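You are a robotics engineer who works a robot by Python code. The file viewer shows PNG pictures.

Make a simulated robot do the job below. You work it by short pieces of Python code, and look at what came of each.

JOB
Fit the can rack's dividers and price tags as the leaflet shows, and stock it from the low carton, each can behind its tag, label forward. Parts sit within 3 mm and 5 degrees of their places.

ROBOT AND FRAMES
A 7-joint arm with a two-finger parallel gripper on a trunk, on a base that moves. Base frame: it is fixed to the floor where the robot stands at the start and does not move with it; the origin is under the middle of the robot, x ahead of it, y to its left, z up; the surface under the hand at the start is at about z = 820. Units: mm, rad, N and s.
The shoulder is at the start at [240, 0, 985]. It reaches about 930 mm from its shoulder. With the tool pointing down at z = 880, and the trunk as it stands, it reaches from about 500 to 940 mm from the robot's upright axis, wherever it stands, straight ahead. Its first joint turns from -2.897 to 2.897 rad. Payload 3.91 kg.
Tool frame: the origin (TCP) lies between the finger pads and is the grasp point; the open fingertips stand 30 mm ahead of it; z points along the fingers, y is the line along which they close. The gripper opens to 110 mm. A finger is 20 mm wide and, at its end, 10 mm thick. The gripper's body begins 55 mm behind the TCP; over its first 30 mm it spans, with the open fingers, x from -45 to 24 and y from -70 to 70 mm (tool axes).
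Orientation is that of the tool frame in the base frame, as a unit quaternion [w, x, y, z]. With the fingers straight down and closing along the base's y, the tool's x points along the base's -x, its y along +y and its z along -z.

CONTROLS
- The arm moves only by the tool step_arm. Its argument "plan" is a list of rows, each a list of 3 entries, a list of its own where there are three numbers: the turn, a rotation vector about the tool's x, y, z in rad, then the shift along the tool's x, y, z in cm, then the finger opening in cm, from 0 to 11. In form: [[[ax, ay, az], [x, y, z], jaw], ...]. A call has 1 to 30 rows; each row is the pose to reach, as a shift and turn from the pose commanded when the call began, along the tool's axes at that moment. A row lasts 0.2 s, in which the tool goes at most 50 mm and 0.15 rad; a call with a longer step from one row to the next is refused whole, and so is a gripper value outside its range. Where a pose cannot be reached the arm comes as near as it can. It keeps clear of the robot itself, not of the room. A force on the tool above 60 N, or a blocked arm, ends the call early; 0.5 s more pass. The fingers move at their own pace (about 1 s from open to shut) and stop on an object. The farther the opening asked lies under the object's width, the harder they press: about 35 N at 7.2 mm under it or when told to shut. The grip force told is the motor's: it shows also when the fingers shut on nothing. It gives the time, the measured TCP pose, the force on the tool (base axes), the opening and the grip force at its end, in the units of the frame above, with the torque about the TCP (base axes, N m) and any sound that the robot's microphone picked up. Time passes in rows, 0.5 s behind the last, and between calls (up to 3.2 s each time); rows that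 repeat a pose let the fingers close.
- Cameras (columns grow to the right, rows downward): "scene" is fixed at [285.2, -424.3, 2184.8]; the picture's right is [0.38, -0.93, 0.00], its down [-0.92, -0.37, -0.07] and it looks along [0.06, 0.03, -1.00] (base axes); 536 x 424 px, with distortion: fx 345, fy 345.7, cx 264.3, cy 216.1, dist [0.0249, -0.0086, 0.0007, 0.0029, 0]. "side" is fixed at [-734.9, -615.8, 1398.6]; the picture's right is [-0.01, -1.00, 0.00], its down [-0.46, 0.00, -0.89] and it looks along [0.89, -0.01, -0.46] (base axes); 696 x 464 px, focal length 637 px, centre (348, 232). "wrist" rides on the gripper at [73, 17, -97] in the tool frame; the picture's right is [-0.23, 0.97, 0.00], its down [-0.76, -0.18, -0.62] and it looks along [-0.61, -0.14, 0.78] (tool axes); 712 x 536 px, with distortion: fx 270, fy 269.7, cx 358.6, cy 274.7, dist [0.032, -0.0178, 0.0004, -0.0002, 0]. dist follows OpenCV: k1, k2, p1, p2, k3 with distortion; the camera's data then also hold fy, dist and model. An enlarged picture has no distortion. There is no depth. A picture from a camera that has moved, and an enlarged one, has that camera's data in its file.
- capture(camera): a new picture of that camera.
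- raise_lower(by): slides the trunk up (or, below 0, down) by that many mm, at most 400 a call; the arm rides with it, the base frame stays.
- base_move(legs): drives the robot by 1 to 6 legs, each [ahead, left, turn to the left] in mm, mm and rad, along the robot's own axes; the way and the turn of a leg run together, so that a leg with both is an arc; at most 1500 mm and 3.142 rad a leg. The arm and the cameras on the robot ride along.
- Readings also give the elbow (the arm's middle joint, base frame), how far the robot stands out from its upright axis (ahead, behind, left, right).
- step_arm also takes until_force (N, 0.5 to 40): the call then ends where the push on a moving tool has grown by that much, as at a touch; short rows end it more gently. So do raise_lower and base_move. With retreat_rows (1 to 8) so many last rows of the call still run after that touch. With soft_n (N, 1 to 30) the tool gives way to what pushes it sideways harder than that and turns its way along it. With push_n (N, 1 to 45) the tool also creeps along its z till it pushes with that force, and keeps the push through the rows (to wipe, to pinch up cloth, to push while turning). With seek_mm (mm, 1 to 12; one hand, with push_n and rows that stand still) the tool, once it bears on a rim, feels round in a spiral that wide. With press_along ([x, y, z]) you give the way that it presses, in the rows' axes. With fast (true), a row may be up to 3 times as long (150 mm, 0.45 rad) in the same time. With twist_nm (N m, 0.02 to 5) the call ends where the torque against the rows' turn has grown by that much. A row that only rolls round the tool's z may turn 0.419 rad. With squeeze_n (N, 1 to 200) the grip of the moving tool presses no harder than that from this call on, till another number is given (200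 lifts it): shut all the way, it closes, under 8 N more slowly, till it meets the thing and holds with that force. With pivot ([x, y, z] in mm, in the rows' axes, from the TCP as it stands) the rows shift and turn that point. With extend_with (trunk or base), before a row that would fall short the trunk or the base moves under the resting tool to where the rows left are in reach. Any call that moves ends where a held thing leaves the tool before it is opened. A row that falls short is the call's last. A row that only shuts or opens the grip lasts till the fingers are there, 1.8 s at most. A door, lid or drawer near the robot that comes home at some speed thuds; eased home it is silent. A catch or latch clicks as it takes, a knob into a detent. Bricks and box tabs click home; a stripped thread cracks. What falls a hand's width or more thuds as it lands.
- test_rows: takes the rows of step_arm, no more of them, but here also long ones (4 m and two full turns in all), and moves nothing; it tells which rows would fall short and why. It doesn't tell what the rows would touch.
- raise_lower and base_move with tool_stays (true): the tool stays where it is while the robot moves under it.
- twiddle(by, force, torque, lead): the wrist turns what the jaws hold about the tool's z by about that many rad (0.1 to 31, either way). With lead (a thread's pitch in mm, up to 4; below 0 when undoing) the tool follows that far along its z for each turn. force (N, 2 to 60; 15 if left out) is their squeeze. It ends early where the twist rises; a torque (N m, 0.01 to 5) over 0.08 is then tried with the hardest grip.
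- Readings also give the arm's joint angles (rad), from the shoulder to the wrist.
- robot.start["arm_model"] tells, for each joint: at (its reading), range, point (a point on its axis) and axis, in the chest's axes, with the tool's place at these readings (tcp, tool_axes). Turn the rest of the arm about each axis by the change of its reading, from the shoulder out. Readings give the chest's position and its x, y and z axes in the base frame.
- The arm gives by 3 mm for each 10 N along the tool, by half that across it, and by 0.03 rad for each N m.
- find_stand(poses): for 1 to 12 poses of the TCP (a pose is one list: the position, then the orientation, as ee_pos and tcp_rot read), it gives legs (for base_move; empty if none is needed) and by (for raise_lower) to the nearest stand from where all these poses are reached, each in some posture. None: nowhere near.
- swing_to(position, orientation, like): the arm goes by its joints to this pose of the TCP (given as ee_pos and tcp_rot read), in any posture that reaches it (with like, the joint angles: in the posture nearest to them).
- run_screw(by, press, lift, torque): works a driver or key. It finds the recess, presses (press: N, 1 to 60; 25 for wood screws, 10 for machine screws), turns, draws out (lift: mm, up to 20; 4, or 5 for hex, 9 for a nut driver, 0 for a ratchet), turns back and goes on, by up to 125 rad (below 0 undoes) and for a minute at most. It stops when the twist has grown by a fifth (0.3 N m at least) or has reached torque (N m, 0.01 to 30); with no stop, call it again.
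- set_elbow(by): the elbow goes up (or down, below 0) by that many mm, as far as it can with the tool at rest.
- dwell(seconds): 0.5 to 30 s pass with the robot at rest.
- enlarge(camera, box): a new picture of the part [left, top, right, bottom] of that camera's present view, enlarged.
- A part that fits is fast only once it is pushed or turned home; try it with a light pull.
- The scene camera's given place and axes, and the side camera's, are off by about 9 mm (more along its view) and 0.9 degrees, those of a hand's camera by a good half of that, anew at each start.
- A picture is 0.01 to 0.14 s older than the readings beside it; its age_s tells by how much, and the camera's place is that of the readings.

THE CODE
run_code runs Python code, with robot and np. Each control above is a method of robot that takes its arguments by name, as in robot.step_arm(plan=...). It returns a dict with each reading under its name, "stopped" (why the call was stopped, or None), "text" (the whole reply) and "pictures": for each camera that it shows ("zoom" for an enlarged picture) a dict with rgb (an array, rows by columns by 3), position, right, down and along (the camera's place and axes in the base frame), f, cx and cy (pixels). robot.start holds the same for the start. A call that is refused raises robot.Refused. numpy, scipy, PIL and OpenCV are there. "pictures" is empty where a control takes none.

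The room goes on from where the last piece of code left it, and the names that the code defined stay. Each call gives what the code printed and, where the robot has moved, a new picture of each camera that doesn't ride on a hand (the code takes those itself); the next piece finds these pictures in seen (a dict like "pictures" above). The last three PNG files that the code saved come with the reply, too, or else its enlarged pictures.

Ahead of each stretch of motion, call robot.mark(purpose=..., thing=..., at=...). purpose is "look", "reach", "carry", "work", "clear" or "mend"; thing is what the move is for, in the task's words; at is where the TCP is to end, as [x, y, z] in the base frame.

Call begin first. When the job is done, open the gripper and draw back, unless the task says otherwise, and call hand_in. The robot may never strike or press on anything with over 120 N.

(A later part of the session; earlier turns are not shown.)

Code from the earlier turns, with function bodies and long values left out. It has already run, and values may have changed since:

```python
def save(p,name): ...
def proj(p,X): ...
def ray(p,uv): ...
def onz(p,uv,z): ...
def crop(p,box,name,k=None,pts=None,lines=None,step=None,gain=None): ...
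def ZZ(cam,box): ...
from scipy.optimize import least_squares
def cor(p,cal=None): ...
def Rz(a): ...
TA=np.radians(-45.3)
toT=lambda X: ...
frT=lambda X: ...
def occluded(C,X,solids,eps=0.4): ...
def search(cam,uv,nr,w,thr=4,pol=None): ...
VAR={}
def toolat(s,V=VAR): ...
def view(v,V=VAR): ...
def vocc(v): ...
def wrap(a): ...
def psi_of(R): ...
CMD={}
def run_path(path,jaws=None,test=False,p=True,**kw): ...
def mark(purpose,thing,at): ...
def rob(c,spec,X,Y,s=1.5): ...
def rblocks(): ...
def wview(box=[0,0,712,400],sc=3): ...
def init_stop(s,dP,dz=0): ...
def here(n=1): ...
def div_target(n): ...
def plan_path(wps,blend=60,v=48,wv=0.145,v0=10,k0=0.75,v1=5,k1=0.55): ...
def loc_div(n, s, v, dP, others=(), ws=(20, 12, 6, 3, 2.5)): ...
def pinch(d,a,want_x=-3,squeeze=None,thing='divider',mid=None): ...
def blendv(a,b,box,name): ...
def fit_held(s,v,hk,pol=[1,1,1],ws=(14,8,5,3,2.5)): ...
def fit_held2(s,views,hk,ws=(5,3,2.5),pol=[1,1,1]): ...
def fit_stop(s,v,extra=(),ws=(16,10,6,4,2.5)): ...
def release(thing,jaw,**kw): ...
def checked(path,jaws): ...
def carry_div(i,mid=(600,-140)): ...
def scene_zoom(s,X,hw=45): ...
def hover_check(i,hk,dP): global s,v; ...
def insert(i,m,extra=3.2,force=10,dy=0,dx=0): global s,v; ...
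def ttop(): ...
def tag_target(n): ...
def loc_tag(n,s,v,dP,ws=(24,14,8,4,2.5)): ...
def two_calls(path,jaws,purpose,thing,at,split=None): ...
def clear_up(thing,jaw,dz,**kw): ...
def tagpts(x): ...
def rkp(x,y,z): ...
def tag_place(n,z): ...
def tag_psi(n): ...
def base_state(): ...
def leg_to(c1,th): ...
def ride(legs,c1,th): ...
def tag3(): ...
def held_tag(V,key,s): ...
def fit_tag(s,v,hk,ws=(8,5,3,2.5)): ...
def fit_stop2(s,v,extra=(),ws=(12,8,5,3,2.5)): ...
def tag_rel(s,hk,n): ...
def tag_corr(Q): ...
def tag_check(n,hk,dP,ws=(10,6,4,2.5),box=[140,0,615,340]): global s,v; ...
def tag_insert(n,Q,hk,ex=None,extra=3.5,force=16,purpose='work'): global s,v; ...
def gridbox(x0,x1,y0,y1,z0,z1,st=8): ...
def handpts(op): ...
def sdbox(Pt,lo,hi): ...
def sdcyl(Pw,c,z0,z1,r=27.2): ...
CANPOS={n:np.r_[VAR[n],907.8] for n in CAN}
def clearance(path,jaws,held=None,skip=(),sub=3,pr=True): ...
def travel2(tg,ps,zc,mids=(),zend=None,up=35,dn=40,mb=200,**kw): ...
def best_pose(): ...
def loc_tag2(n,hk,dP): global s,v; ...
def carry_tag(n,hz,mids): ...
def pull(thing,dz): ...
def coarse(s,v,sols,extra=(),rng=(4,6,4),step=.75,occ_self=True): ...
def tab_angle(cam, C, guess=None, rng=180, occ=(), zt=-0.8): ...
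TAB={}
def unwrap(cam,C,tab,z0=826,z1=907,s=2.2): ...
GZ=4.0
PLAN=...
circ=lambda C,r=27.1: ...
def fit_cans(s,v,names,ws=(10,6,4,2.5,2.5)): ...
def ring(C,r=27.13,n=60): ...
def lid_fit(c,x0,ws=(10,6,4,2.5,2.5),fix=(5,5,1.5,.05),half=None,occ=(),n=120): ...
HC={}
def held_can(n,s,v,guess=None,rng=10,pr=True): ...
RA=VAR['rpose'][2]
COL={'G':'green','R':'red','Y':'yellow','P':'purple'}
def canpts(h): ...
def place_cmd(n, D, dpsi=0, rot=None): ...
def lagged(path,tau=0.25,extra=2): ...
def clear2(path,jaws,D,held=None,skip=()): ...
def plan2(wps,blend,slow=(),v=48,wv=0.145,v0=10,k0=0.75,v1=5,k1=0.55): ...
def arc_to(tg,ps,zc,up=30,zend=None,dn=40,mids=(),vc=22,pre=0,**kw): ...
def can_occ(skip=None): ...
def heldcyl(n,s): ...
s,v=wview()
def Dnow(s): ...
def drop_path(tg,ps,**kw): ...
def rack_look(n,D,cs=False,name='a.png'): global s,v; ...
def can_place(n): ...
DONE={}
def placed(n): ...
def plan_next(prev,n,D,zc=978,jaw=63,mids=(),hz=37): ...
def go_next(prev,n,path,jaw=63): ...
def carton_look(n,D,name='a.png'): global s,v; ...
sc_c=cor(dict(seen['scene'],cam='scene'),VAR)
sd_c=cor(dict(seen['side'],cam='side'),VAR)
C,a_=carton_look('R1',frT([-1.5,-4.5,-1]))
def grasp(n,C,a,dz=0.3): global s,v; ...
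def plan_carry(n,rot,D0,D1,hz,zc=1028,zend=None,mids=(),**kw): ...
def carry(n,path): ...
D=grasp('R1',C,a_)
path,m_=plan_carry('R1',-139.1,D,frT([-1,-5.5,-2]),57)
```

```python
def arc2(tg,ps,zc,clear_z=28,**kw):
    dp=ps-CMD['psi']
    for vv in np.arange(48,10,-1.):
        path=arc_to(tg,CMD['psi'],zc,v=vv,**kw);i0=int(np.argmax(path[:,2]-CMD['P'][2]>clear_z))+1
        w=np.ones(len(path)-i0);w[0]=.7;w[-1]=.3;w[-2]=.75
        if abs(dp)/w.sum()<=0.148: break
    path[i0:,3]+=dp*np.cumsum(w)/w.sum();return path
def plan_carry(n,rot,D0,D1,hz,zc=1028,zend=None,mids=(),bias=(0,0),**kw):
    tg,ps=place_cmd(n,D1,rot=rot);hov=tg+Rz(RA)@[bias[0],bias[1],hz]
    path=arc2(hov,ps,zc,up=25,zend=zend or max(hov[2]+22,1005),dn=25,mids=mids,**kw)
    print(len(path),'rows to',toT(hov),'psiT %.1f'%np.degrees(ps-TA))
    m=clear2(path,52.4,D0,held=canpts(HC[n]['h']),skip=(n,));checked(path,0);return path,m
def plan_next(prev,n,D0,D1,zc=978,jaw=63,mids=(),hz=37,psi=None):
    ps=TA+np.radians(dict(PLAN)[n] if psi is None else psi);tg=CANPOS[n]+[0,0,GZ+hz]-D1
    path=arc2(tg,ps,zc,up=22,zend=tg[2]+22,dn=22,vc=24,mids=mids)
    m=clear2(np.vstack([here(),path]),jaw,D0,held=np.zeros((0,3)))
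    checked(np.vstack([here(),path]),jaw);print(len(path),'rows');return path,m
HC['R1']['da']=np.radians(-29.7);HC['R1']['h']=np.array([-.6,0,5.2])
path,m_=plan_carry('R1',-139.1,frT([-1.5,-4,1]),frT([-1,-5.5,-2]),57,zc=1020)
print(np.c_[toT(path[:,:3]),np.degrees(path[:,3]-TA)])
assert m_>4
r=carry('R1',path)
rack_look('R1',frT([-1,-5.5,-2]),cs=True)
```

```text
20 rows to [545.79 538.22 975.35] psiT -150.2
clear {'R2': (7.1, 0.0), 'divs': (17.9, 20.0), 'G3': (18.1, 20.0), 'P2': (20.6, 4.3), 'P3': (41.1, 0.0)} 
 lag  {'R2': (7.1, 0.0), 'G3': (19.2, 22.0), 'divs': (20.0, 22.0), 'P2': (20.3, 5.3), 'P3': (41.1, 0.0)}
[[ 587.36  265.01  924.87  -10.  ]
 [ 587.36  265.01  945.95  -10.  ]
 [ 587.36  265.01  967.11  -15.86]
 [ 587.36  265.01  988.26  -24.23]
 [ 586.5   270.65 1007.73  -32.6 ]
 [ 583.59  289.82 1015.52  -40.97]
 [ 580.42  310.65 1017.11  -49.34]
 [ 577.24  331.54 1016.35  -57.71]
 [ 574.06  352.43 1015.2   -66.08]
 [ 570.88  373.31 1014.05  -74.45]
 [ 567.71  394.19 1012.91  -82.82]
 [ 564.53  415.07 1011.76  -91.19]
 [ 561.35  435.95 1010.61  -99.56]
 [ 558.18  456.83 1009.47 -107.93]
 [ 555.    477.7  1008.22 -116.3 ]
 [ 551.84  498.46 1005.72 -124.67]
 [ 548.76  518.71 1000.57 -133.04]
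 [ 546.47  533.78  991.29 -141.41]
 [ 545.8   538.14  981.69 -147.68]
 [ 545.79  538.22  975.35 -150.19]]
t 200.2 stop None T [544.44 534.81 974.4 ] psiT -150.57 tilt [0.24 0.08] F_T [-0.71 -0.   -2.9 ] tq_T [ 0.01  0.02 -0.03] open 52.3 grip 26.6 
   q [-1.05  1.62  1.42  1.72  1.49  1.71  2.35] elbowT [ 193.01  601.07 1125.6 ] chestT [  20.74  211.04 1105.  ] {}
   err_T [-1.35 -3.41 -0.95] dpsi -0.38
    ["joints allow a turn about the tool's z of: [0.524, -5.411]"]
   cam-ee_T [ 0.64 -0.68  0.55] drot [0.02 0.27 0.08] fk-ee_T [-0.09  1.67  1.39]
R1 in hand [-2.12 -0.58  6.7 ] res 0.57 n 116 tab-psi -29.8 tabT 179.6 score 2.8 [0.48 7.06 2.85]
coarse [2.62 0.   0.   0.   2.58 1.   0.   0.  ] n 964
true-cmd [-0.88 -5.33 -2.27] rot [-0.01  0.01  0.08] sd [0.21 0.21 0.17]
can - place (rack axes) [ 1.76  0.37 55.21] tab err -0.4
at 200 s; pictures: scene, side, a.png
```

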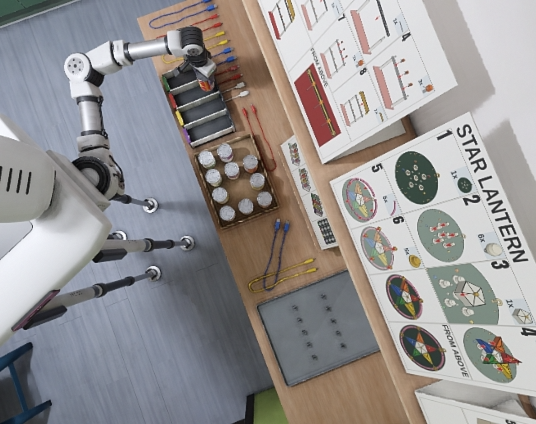

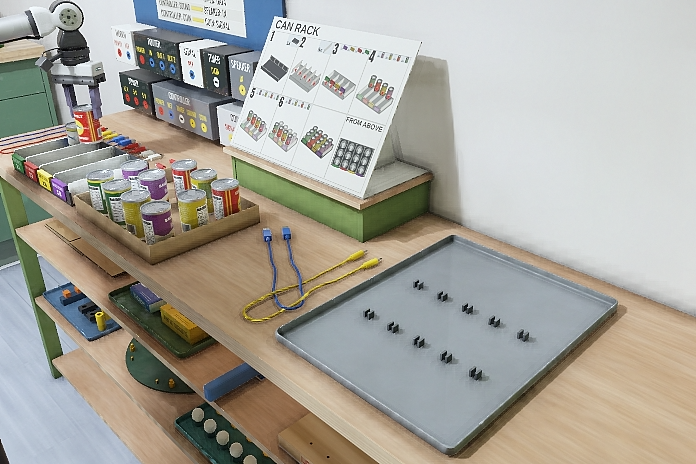

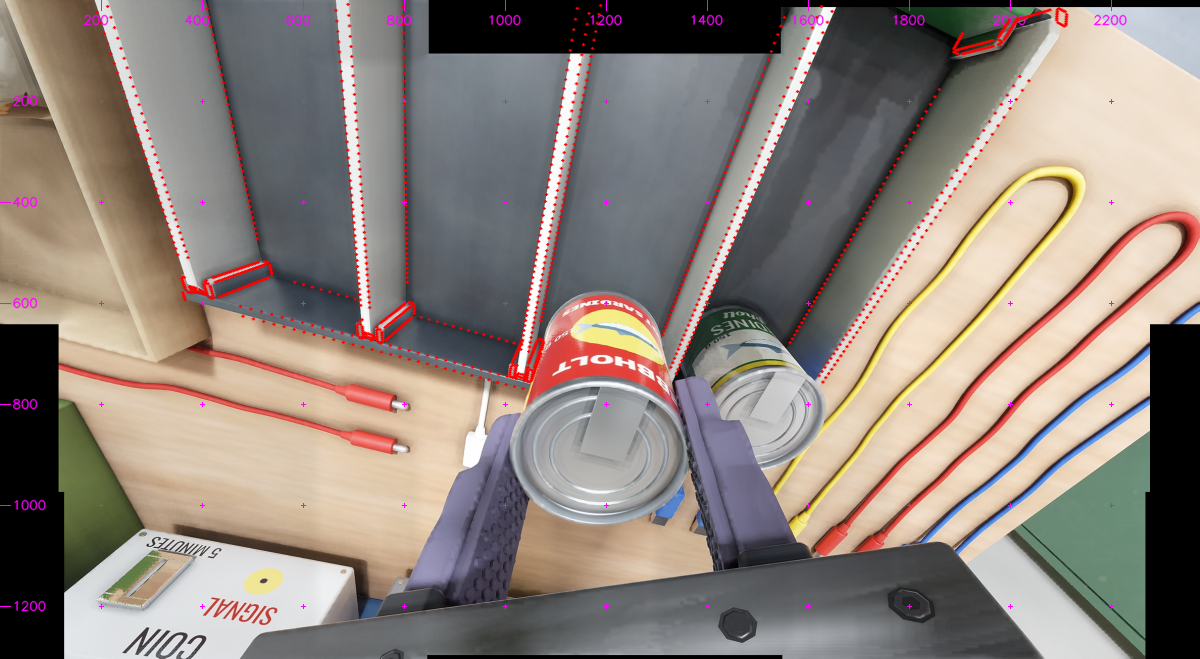

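```python
P,R=toolat(s);c=view(v);C0=P+R@[0,0,5]
x,e,k=lid_fit(c,np.r_[C0,27.13],half='far');print(R.T@(x[:3]-P),e,k)
u=proj(c,ring(x[:3]));crop(c,[*(u.min(0)-60),*(u.max(0)+60)],'a.png',lines=[u])
# the same for G3's hover pictures
for s_ in('38','39'):
    P_,R_=toolat(s_);x_,e,k=lid_fit(view('w'+s_),np.r_[P_+R_@[0,0,5],27.13],half='far');print(s_,R_.T@(x_[:3]-P_),e,k)
x2,e,k=lid_fit(c,np.r_[CANPOS['G3'],27.13],half='far',occ=vocc(v));a,sc,ex,_=tab_angle(c,x2[:3],TAB['G3'],8)
print('G3 - place',(x2[:3]-can_place('G3'))@Rz(RA),e,k,np.degrees(wrap(a-RA-np.pi)),sc)
```

```text
[1.45 0.42 4.11] 0.4805548859559719 71
38 [-1.28 -0.62  6.33] 0.28838358901441147 69
39 [-0.32  0.02  5.07] 0.17559325664906175 68
G3 - place [ 0.96 -0.93  0.16] 0.04682242601647731 33 -0.23318440511046146 3.501995158258896
at 200 s; pictures: a.png
```

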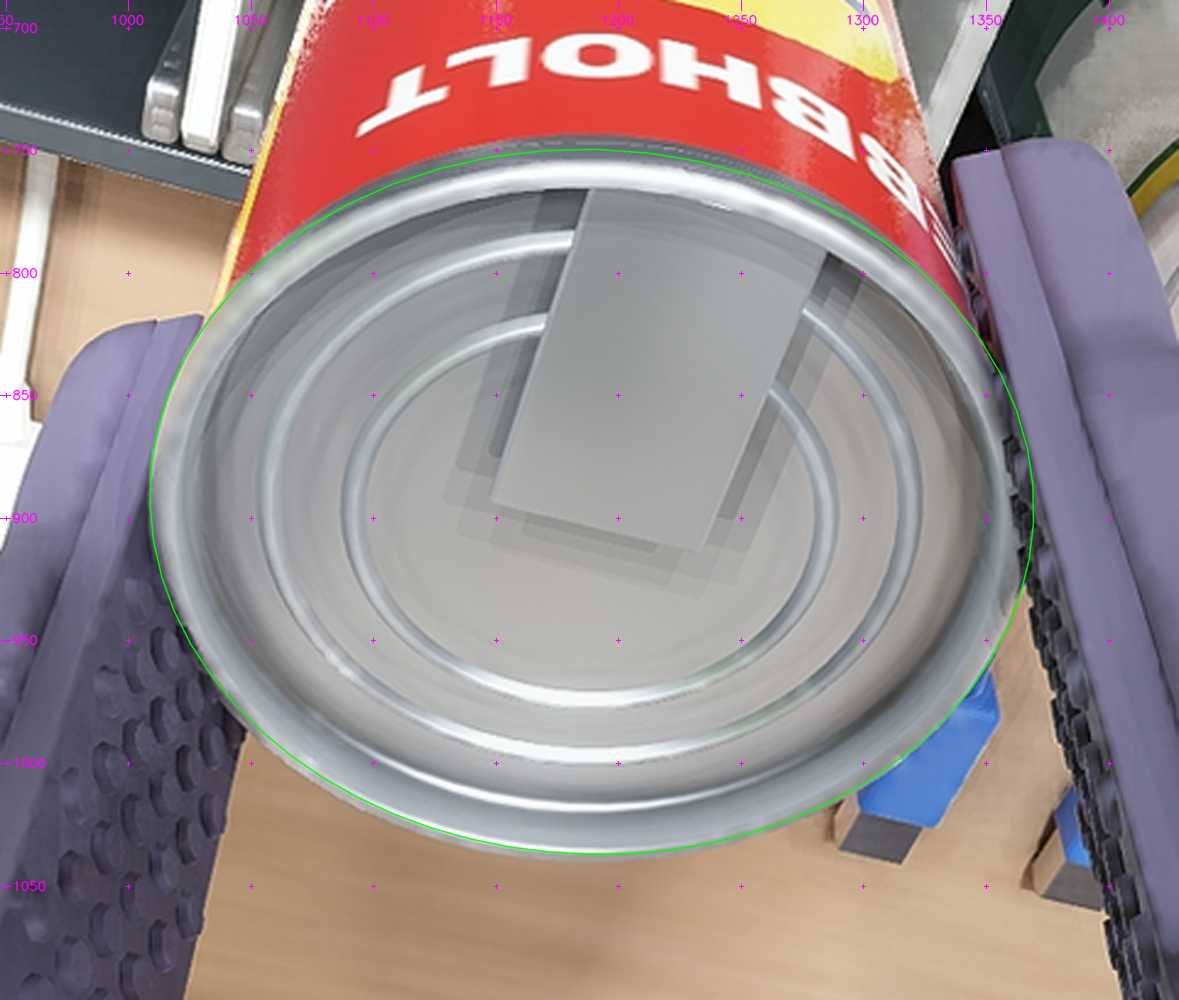

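```python
def inhand(s,v,h0,H=81.6,rb=27.0,ws=(12,7,4,2.5,2.5),sig=(3,.25,1.5),name=None,bottom=True,occ=()):
    c=view(v);P,R=toolat(s);h=np.array(h0,float);hp=np.array([h0[0],0.1,h0[2]])
    A=[np.radians(np.linspace(115,245,50)),np.radians(np.linspace(-45,65,40))]
    def pts(h,k,a):
        r_=(27.13,rb)[k];return P+np.c_[h[0]+r_*np.cos(a),h[1]+r_*np.sin(a),np.full(len(a),h[2]+(0,H)[k])]@R.T
    for w in ws:
        dat=[]
        for k in((0,1) if bottom else (0,)):
            a=A[k];X=pts(h,k,a);uv=proj(c,X);tg=proj(c,pts(h,k,a+.01))-uv;tg/=np.linalg.norm(tg,axis=1,keepdims=True);nr=np.c_[-tg[:,1],tg[:,0]]
            q,o,wt=search(c,uv,nr,w,4);o&=~occluded(c['position'],X,list(occ));dat.append((k,a[o],q[o],nr[o],wt[o]))
        res=lambda h:np.concatenate([np.sum((proj(c,pts(h,k,a))-q)*nr,1)*wt*.4 for k,a,q,nr,wt in dat]+[(h-hp)/np.array(sig)])
        so=least_squares(res,h,loss='cauchy',f_scale=max(.6,w/4)*.4+.3);h=so.x
    if name:
        L=[proj(c,pts(h,k,A[k])) for k in(0,1)];u=np.vstack(L);crop(c,[*(u.min(0)-50),*(u.max(0)+50)],name,lines=L,k=1.4)
    return h,np.median(np.abs(so.fun[:-3]))/.4,[len(d[1]) for d in dat]
for s_ in('37','38','39','40'): print(s_,inhand(s_,'w'+s_,[0,.1,5],name='b.png' if s_=='38' else None))
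for s_ in('42','43'): print(s_,inhand(s_,'w'+s_,[0,.1,5],name='a.png'))
```

```text
37 (array([-0.24,  0.05,  4.88]), np.float64(0.1942537693855675), [50, 40])
38 (array([-0.35, -0.05,  5.05]), np.float64(0.29594347083095385), [50, 40])
39 (array([-0.22,  0.07,  4.9 ]), np.float64(0.1309621359559384), [48, 40])
40 (array([-0.27,  0.08,  4.94]), np.float64(0.1648724876090077), [50, 40])
42 (array([1.42, 0.  , 3.5 ]), np.float64(0.29916019880797484), [50, 40])
43 (array([1.43, 0.01, 3.53]), np.float64(0.2823644226641238), [50, 40])
at 200 s; pictures: b.png, a.png
```

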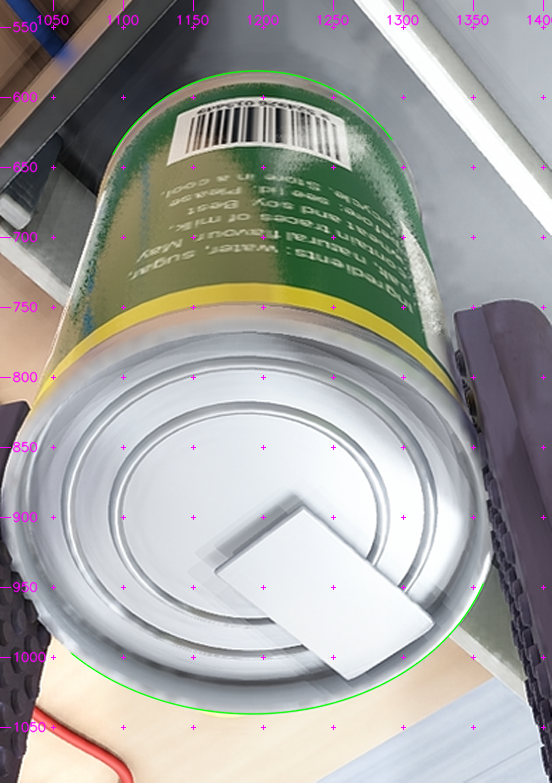

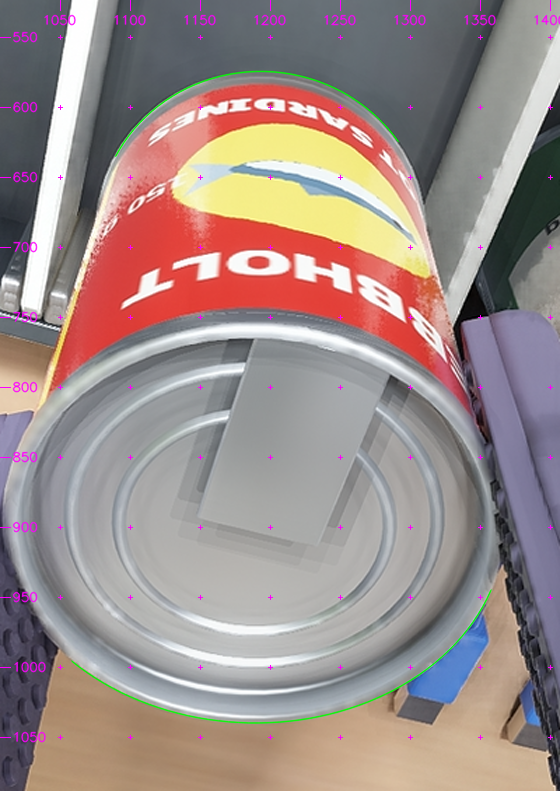

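```python
def held_can(n,s,v,guess=None,rng=10,pr=True,occ=()):
    c=view(v);P,R=toolat(s);h0=HC[n]['h'] if n in HC else np.array([0,0,GZ])
    h,e,k=inhand(s,v,h0,occ=occ,ws=(7,4,2.5,2.5) if n in HC else (12,7,4,2.5,2.5));C=P+R@h
    g=(psi_of(R)+HC[n]['da']) if n in HC else TAB[n]
    a,sc,ex,_=tab_angle(c,C,g,rng);da=wrap(a-psi_of(R));HC[n]=dict(h=h,da=da,C=C,a=a,sc=sc)
    if pr: print(n,'in hand',h,'res %.2f n %s'%(e,k),'tab-psi %.1f'%np.degrees(da),'tabT %.1f'%np.degrees(wrap(a-TA)),'score %.1f'%sc,ex)
    return C,a
HC['R1']['h']=np.array([1.4,0,3.5]);C,a_=held_can('R1',s,v)
def lower(n,over=0.9,bias=(0,0),dD=(-0.3,-0.2)):
    D,dps=Dnow(s);tg,ps=place_cmd(n,D+frT([*dD,0]),dps);tg=tg+Rz(RA)@[*bias,-over];print('move',toT(tg-CMD['P']),'turn %.2f'%np.degrees(ps-CMD['psi']))
    path=drop_path(tg,ps,v1=3,k1=.55);checked(path,0)
    mark('carry',COL[n[0]]+' can',can_place(n)+[0,0,GZ+1]);r=run_path(path,0);rack_look(n,D);return r
r=lower('R1',dD=(0,0))
```

```text
R1 in hand [1.44 0.01 3.52] res 0.31 n [50, 40] tab-psi -29.8 tabT 179.7 score 2.8 [-0.16  6.85  1.8 ]
move [  1.65   0.84 -59.31] turn 0.43
t 201.6 stop None T [545.63 536.02 915.6 ] psiT -149.87 tilt [0.24 0.08] F_T [-0.85 -0.   -1.1 ] tq_T [ 0.02 -0.01  0.01] open 52.3 grip 27.2 
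   q [-1.06  1.55  1.51  1.73  1.58  1.63  2.34] elbowT [ 189.67  603.81 1097.6 ] chestT [  20.6  210.9 1105.1] {}
   err_T [-1.81 -3.04 -0.44] dpsi -0.11
    ["joints allow a turn about the tool's z of: [0.524, -5.411]"]
   cam-ee_T [-0.14 -1.05  1.86] drot [-0.12  0.07 -0.05] fk-ee_T [0.2  1.47 2.23]
R1 in hand [ 0.64 -0.1   4.2 ] res 0.22 n [50, 36] tab-psi -29.7 tabT -179.6 score 3.0 [0.   6.87 2.07]
true-cmd [-1.39 -4.77 -0.81] rot [-0.1  -0.01 -0.22] sd [0.11 0.13 0.13]
can - place (rack axes) [ 0.3   0.9  -0.18] tab err 0.1
at 202 s; pictures: scene, side, a.png
```

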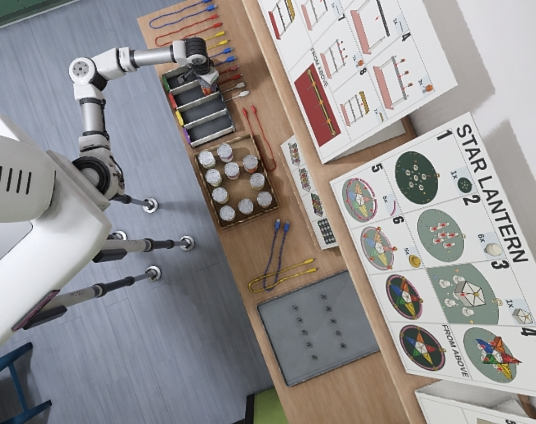

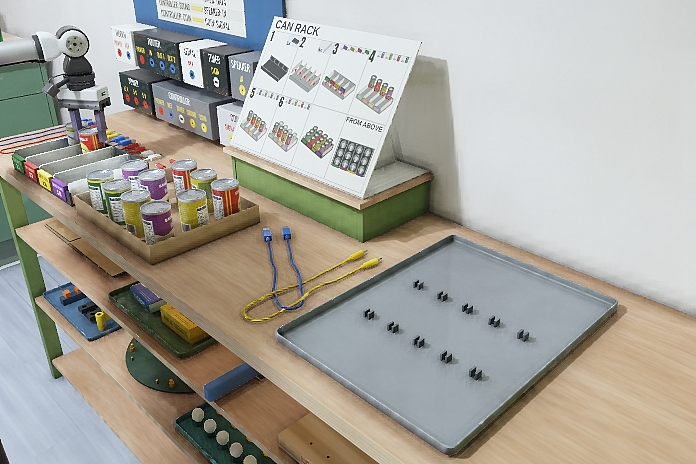

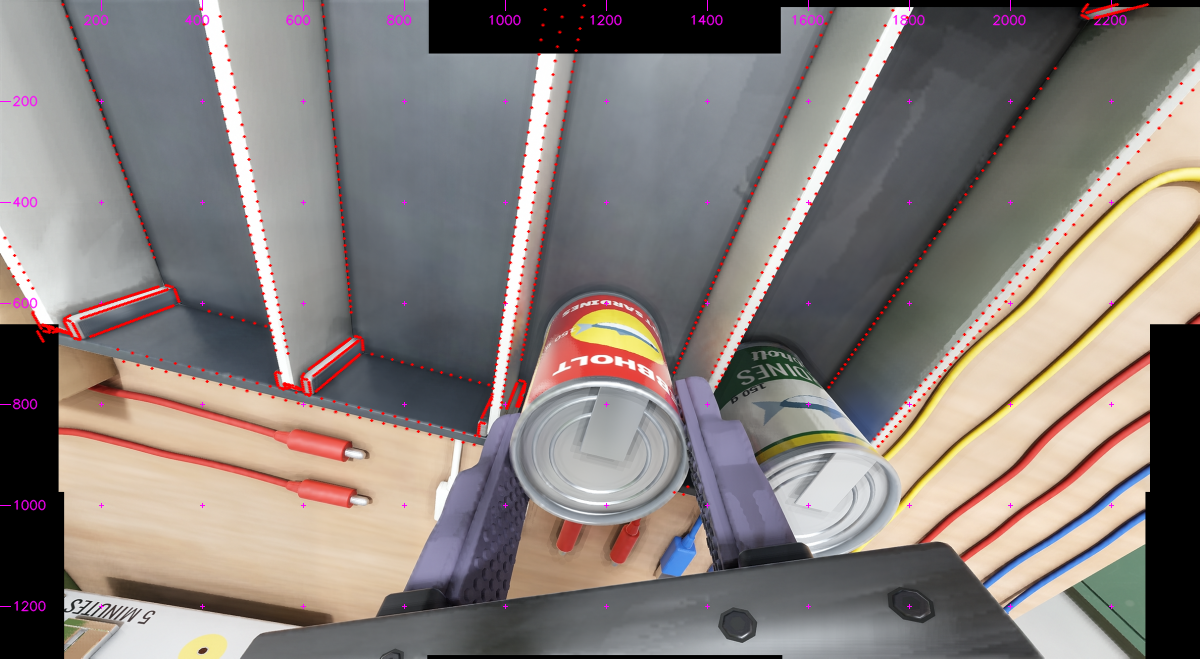

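```python
placed('R1');D0=Dnow(s)[0];D1=frT([-3.5,-4.5,-0.3])
path,m_=plan_next('R1','Y1',D0,D1);assert m_>3
r=go_next('R1','Y1',path)
C,a_=carton_look('Y1',D1)
save(ZZ('side',[20,90,140,180]),'b.png')
```

```text
clear {'R1': (4.2, 0.0), 'G3': (4.3, 1.0), 'Y1': (10.9, 16.0), 'divs': (12.7, 0.0), 'G2': (13.6, 16.0)} 
 lag  {'R1': (2.9, 3.3), 'G3': (4.3, 1.0), 'divs': (12.7, 0.0), 'Y1': (12.7, 18.0), 'G2': (13.7, 18.0)}
15 rows
Traceback (most recent call last):
  File "code114", line 2, in <module>
    path,m_=plan_next('R1','Y1',D0,D1);assert m_>3
                                              ^^^^
AssertionError
at 202 s; pictures: scene, side
```

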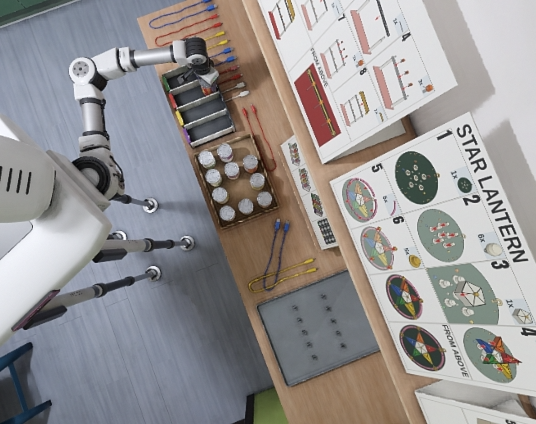

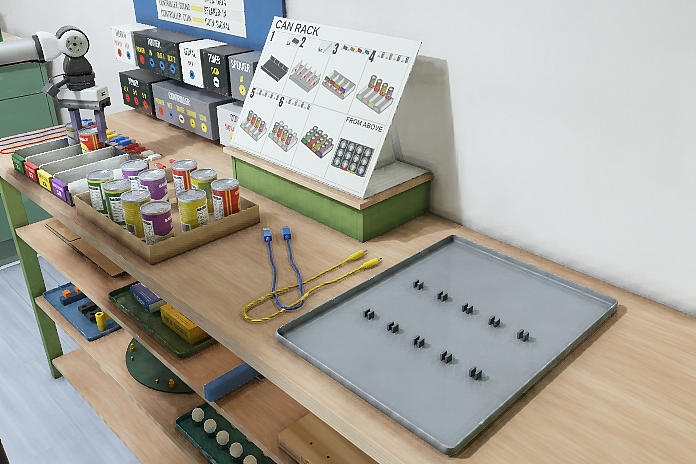

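```python
path,m_=plan_next('R1','Y1',D0,D1,zc=986);assert m_>3
r=go_next('R1','Y1',path)
C,a_=carton_look('Y1',D1)
save(ZZ('side',[20,90,140,180]),'b.png')
```

```text
clear {'R1': (4.2, 0.0), 'G3': (4.3, 1.0), 'Y1': (10.9, 16.0), 'divs': (12.7, 0.0), 'G2': (13.6, 16.0)} 
 lag  {'R1': (3.3, 3.3), 'G3': (4.3, 1.0), 'divs': (12.7, 0.0), 'Y1': (12.7, 18.0), 'G2': (13.7, 18.0)}
15 rows
    ['mean force: [-0.12, 0.09, -0.33]', "joints allow a turn about the tool's z of: [0.524, -5.411]"]
t 206.2 stop None T [433.28 115.41 950.  ] psiT -149.87 tilt [0.26 0.2 ] F_T [-0.28 -0.28  0.2 ] tq_T [ 0.02  0.05 -0.01] open 63.2 grip 0.0 
   q [-0.39  1.72  1.48  2.33  1.4   1.53  1.07] elbowT [ 385.71  476.92 1159.7 ] chestT [  20.6  210.9 1105.4] {}
   err_T [-1.94 -1.35  0.9 ] dpsi 0.13
    ["joints allow a turn about the tool's z of: [1.92, -4.189]"]
   cam-ee_T [ 0.72 -0.01  0.91] drot [ 0.03  0.   -0.02] fk-ee_T [-0.08  0.81  1.25]
true-cmd [-3.28 -3.05  1.83] rot [ 0.05  0.05 -0.27] sd [0.12 0.09 0.07]
Y1 lid - model [ 1.75  0.06 -2.86] res 0.39 n 109 tabT 59.8 (was 60.3) score 2.2
at 206 s; pictures: scene, side, a.png, b.png
```

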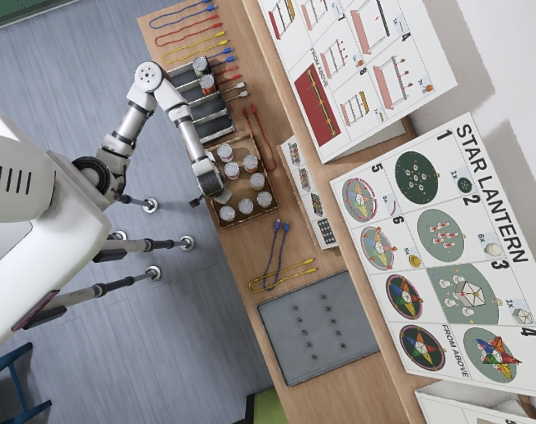

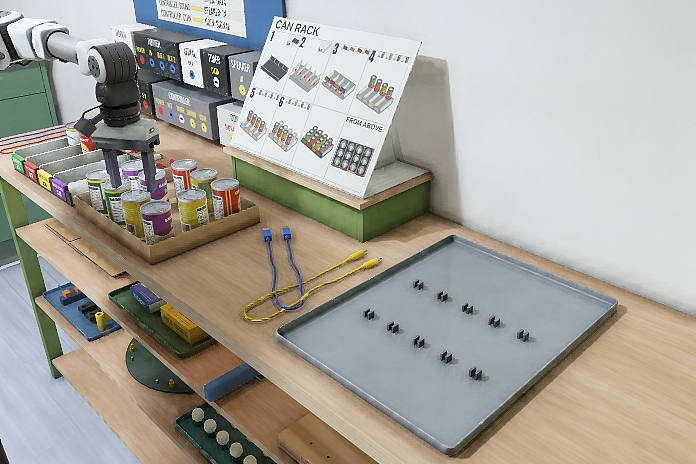

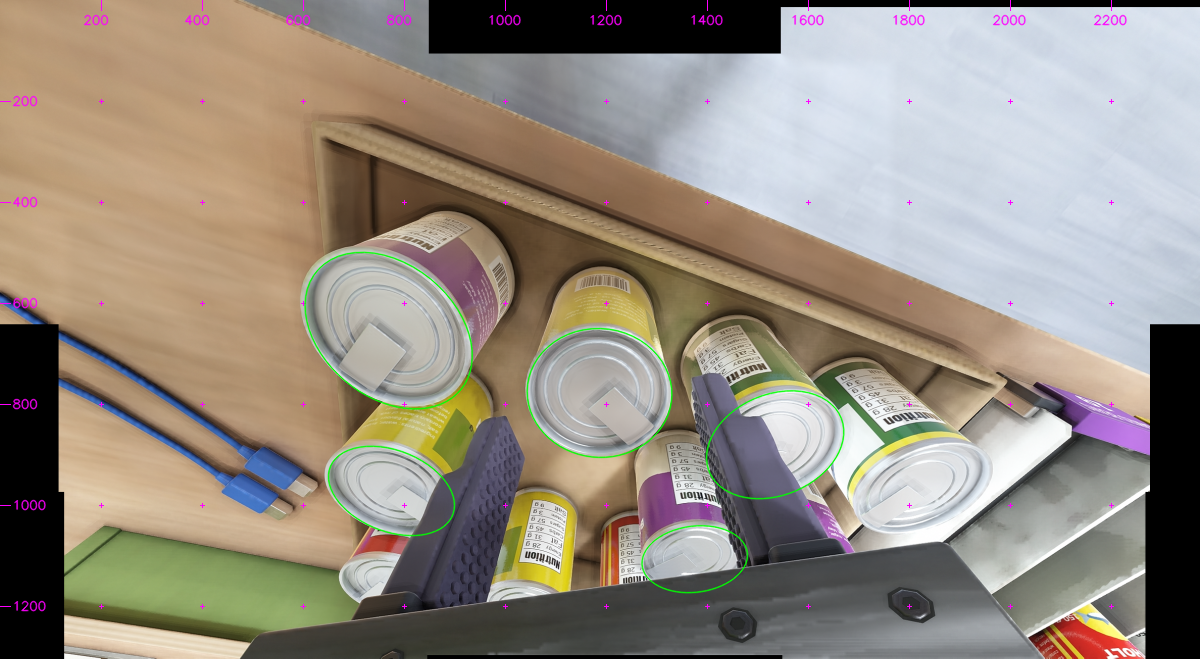

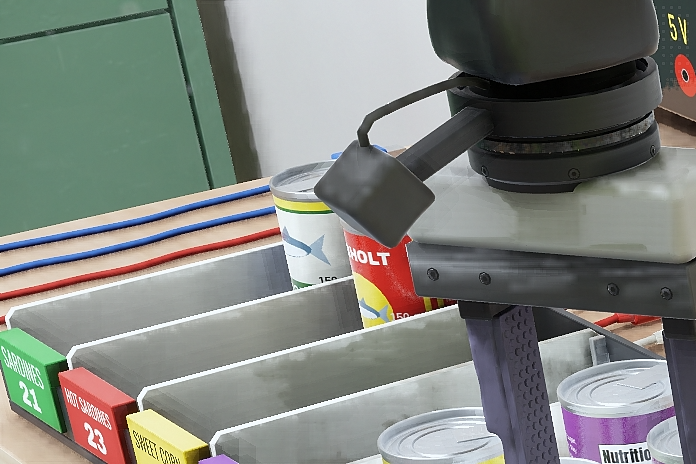

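```python
def carton_look(n,D,name='a.png'):
    global s,v
    s,v=wview();init_stop(s,D)
    names=[m for m in CANPOS if m not in DONE and np.hypot(*(CANPOS[m]-CANPOS[n])[:2])<125]
    fit_cans(s,v,names);c=view(v)
    x,e,k=lid_fit(c,np.r_[CANPOS[n],27.13],ws=(6,4,2.5,2.5),occ=vocc(v),half='far',fix=(5,5,.02,.02));a,sc,ex,_=tab_angle(c,x[:3],TAB[n],8)
    print(n,'lid - model',toT(x[:3]-CANPOS[n]),'res %.2f n %d'%(e,k),'tabT %.1f (was %.1f) score %.1f'%(np.degrees(wrap(a-TA)),np.degrees(wrap(TAB[n]-TA)),sc))
    crop(c,[0,0,3000,3000],name,k=.4,lines=[proj(c,ring(CANPOS[m])) for m in names]);return x[:3],a
C,a_=carton_look('Y1',Dnow(s)[0],name=None)
assert np.linalg.norm(C-CANPOS['Y1'])<1
D=grasp('Y1',C,a_)
D1=frT([-1,-5.5,-2])
path,m_=plan_carry('Y1',119.7,D,D1,57,zc=1025)
assert m_>4
r=carry('Y1',path)
rack_look('Y1',D1,cs=True,name='b.png')
```

```text
cam-ee_T [ 0.72 -0.01  0.91] drot [ 0.03  0.   -0.02] fk-ee_T [-0.08  0.81  1.25]
true-cmd [-2.16 -2.39  0.95] rot [ 0.07 -0.01 -0.06] sd [0.08 0.05 0.06]
Y1 lid - model [-0.01  0.    0.  ] res 0.05 n 74 tabT 60.1 (was 60.3) score 2.8
clear {'Y1': (4.2, 1.3), 'G2': (5.6, 4.0), 'P1': (5.6, 4.0), 'Y2': (30.0, 4.0), 'P3': (64.9, 4.0)} 
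 lag  {'Y1': (3.9, 2.0), 'G2': (6.9, 6.0), 'P1': (6.9, 6.0), 'Y2': (30.3, 6.0), 'P3': (65.2, 6.0)}
t 208.3 stop None T [430.19 112.7  911.5 ] psiT -149.99 tilt [0.26 0.2 ] F_T [-0.64  0.07  0.  ] tq_T [ 0.01 -0.01  0.02] open 52.7 grip 28.0 
   q [-0.38  1.68  1.58  2.34  1.5   1.48  1.05] elbowT [ 394.09  470.6  1143.8 ] chestT [  20.6  210.9 1105.4] {}
   err_T [-3.68 -1.95  0.95] dpsi 0.01
    ["joints allow a turn about the tool's z of: [1.92, -4.014]"]
   cam-ee_T [ 1.49 -1.07  0.7 ] drot [ 0.05 -0.    0.06] fk-ee_T [0.74 0.4  0.61]
true-cmd [-2.42 -3.29  0.77] rot [ 0.01  0.04 -0.06] sd [0.06 0.1  0.09]
Y1 in hand [-0.46  0.32  3.18] res 0.39 n [50, 40] tab-psi -149.9 tabT 60.0 score 3.2 [0.33 6.91 1.11]
18 rows to [547.01 464.07 973.33] psiT -30.0
clear {'P1': (7.2, 0.0), 'G2': (8.9, 0.0), 'divs': (17.5, 18.0), 'R1': (18.9, 17.7), 'P2': (21.3, 10.7)} 
 lag  {'P1': (7.2, 0.0), 'G2': (8.9, 0.0), 'divs': (19.6, 20.0), 'R1': (20.1, 20.0), 'P2': (21.4, 12.0)}
t 212.2 stop None T [544.53 463.68 974.2 ] psiT -30.16 tilt [-0.18  0.14] F_T [ 0.71 -0.84 -1.  ] tq_T [-0.03 -0.01  0.01] open 52.7 grip 27.5 
   q [-1.01  1.79  1.54  1.86  1.35  1.54  0.07] elbowT [ 203.75  589.03 1179.7 ] chestT [  20.47  209.77 1102.  ] {}
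   err_T [-2.48 -0.39  0.87] dpsi -0.20
    ["joints allow a turn about the tool's z of: [2.967, -3.142]"]
   cam-ee_T [ 0.19 -2.52  1.13] drot [-0.11  0.07  0.01] fk-ee_T [-0.28 -2.21 -0.77]
Y1 in hand [-0.62  0.25  3.37] res 0.48 n [50, 40] tab-psi -149.9 tabT 180.0 score 4.1 [0.3  6.78 0.97]
coarse [ 2.44 -1.    2.    3.    2.4  -2.    2.    3.  ] n 980
true-cmd [-2.63 -3.6   0.66] rot [-0.04  0.03 -0.32] sd [0.18 0.19 0.21]
can - place (rack axes) [-1.73  2.03 59.46] tab err -0.6
at 212 s; pictures: scene, side, a.png, b.png
```

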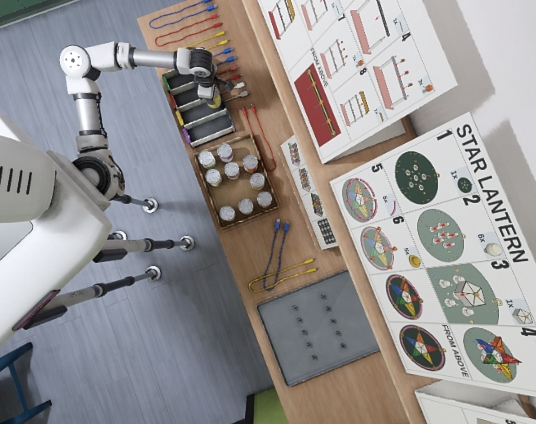

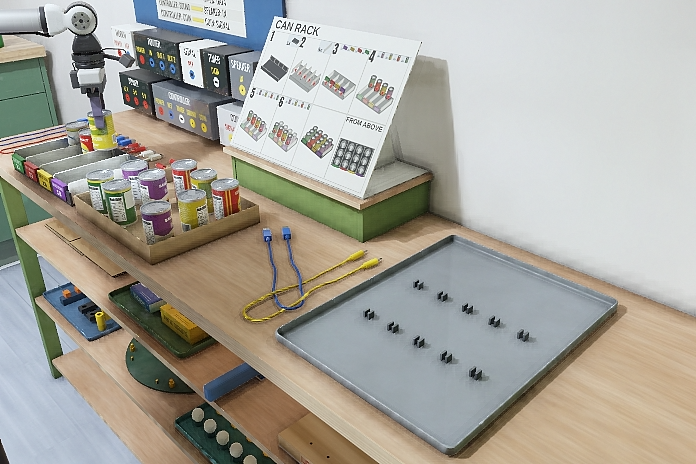

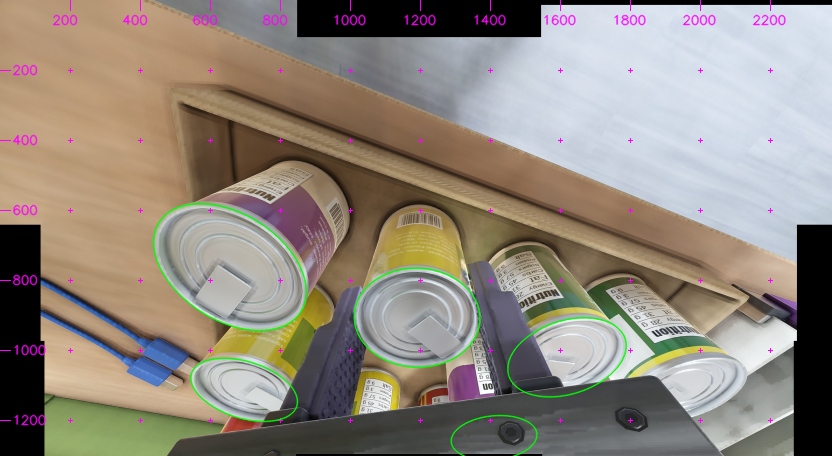

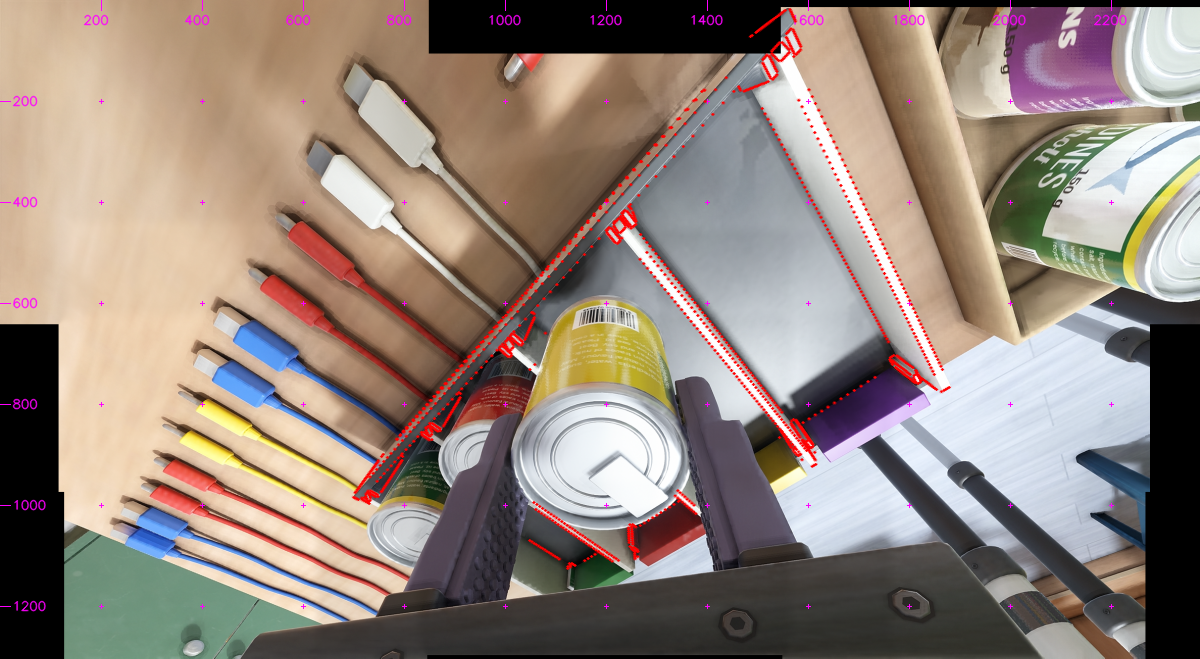

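```python
r=lower('Y1',dD=(-0.2,0))
```

```text
move [  1.93  -2.04 -60.36] turn 0.57
t 213.6 stop None T [545.54 458.31 915.3 ] psiT -29.75 tilt [-0.11  0.23] F_T [-0.99  0.42  2.7 ] tq_T [ 0.04  0.02 -0.01] open 52.7 grip 27.6 
   q [-0.99  1.72  1.64  1.88  1.44  1.46  0.04] elbowT [ 211.86  591.83 1154.4 ] chestT [  19.97  209.55 1102.2 ] {}
   err_T [-3.4  -3.72  2.33] dpsi -0.37
    ["joints allow a turn about the tool's z of: [2.967, -3.142]"]
   cam-ee_T [ 1.33 -0.24  0.76] drot [-0.09  0.03  0.07] fk-ee_T [ 1.26 -0.65 -0.58]
Y1 in hand [-0.32  0.15  3.05] res 0.31 n [50, 29] tab-psi -149.9 tabT -179.6 score 4.2 [0.4  6.74 1.1 ]
true-cmd [-2.42 -4.34  0.55] rot [-0.14 -0.04 -0.06] sd [0.1  0.11 0.17]
can - place (rack axes) [ 0.74 -0.82 -0.67] tab err 0.2
at 214 s; pictures: scene, side, a.png
```

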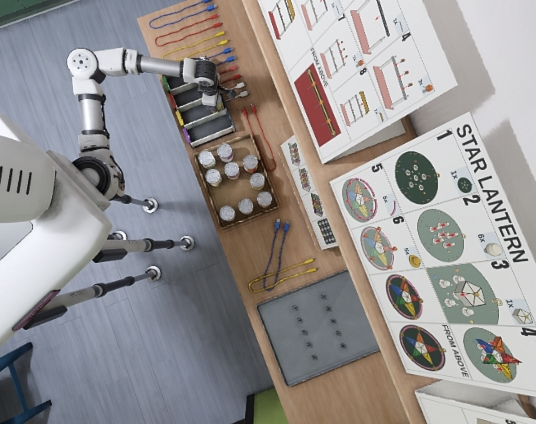

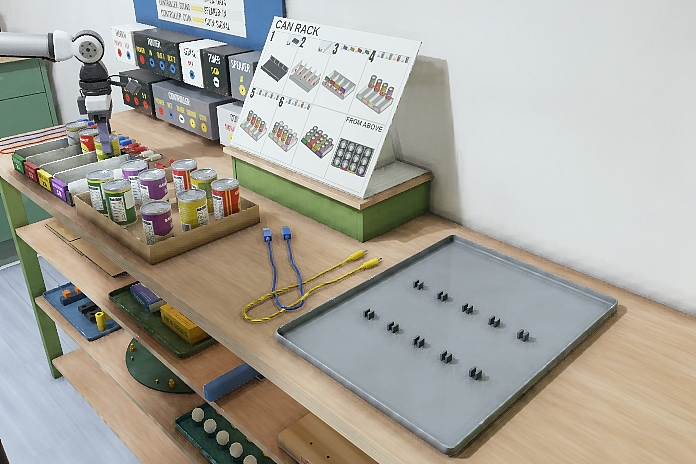

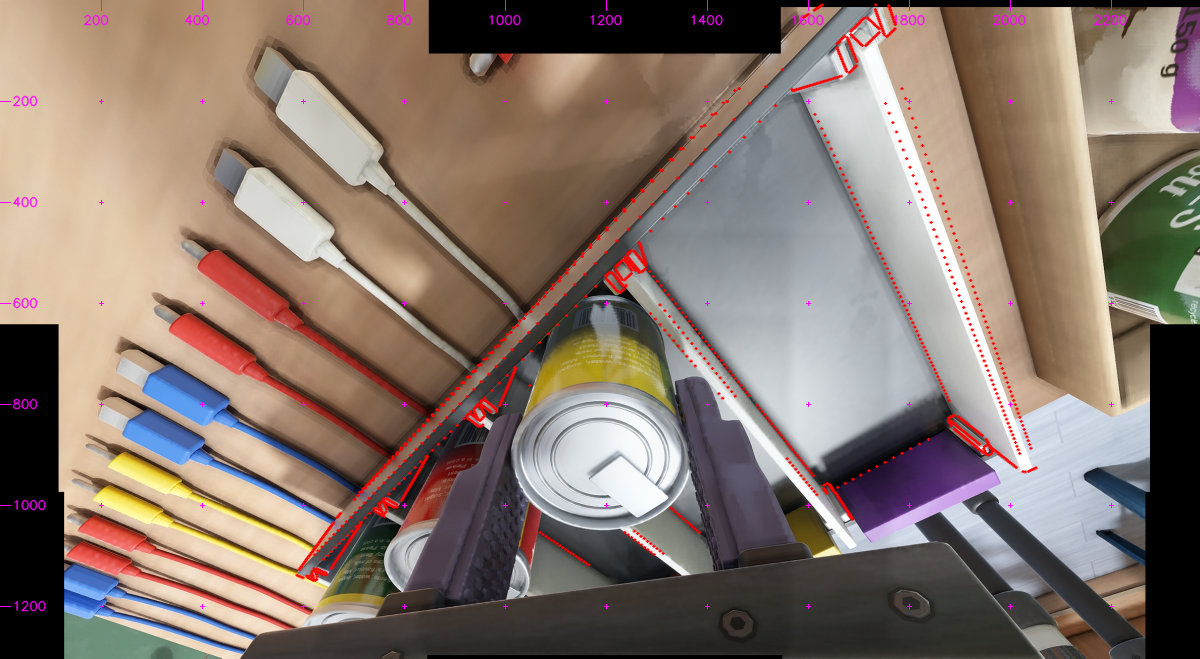

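```python
placed('Y1');D0=Dnow(s)[0];D1=frT([-2,-4.5,0.5])
path,m_=plan_next('Y1','P3',D0,D1,zc=986);assert m_>2.8
r=go_next('Y1','P3',path)
C,a_=carton_look('P3',D1)
save(ZZ('side',[20,90,140,180]),'b.png')
```

```text
clear {'Y1': (4.1, 0.0), 'R1': (5.6, 1.0), 'divs': (11.0, 0.0), 'P3': (11.8, 13.0), 'P2': (12.4, 13.0)} 
 lag  {'Y1': (3.4, 3.3), 'R1': (5.6, 1.0), 'divs': (11.0, 0.0), 'P3': (12.8, 15.0), 'P2': (13.1, 15.0)}
12 rows
    ['mean force: [0.02, -0.3, 0.2]', "joints allow a turn about the tool's z of: [2.967, -3.142]"]
t 218.2 stop None T [508.22 186.02 949.  ] psiT -4.24 tilt [-0.06  0.15] F_T [-0.92 -0.36 -0.2 ] tq_T [ 0.03  0.   -0.03] open 63.4 grip 0.1 
   q [-0.54  1.92  1.61  2.15  1.3   1.35 -1.11] elbowT [ 340.54  500.94 1224.6 ] chestT [  20.33  209.63 1102.  ] {}
   err_T [-2.57 -4.2   0.7 ] dpsi -0.24
    ["joints allow a turn about the tool's z of: [4.189, -1.92]"]
   cam-ee_T [ 1.14 -1.23  1.31] drot [-0.09  0.03  0.12] fk-ee_T [-0.01 -1.4   0.24]
true-cmd [-2.37 -5.46  1.7 ] rot [-0.07  0.14 -0.16] sd [0.05 0.03 0.04]
P3 lid - model [-0.05 -0.   -0.  ] res 0.06 n 74 tabT -34.5 (was -34.5) score 2.1
at 218 s; pictures: scene, side, a.png, b.png
```

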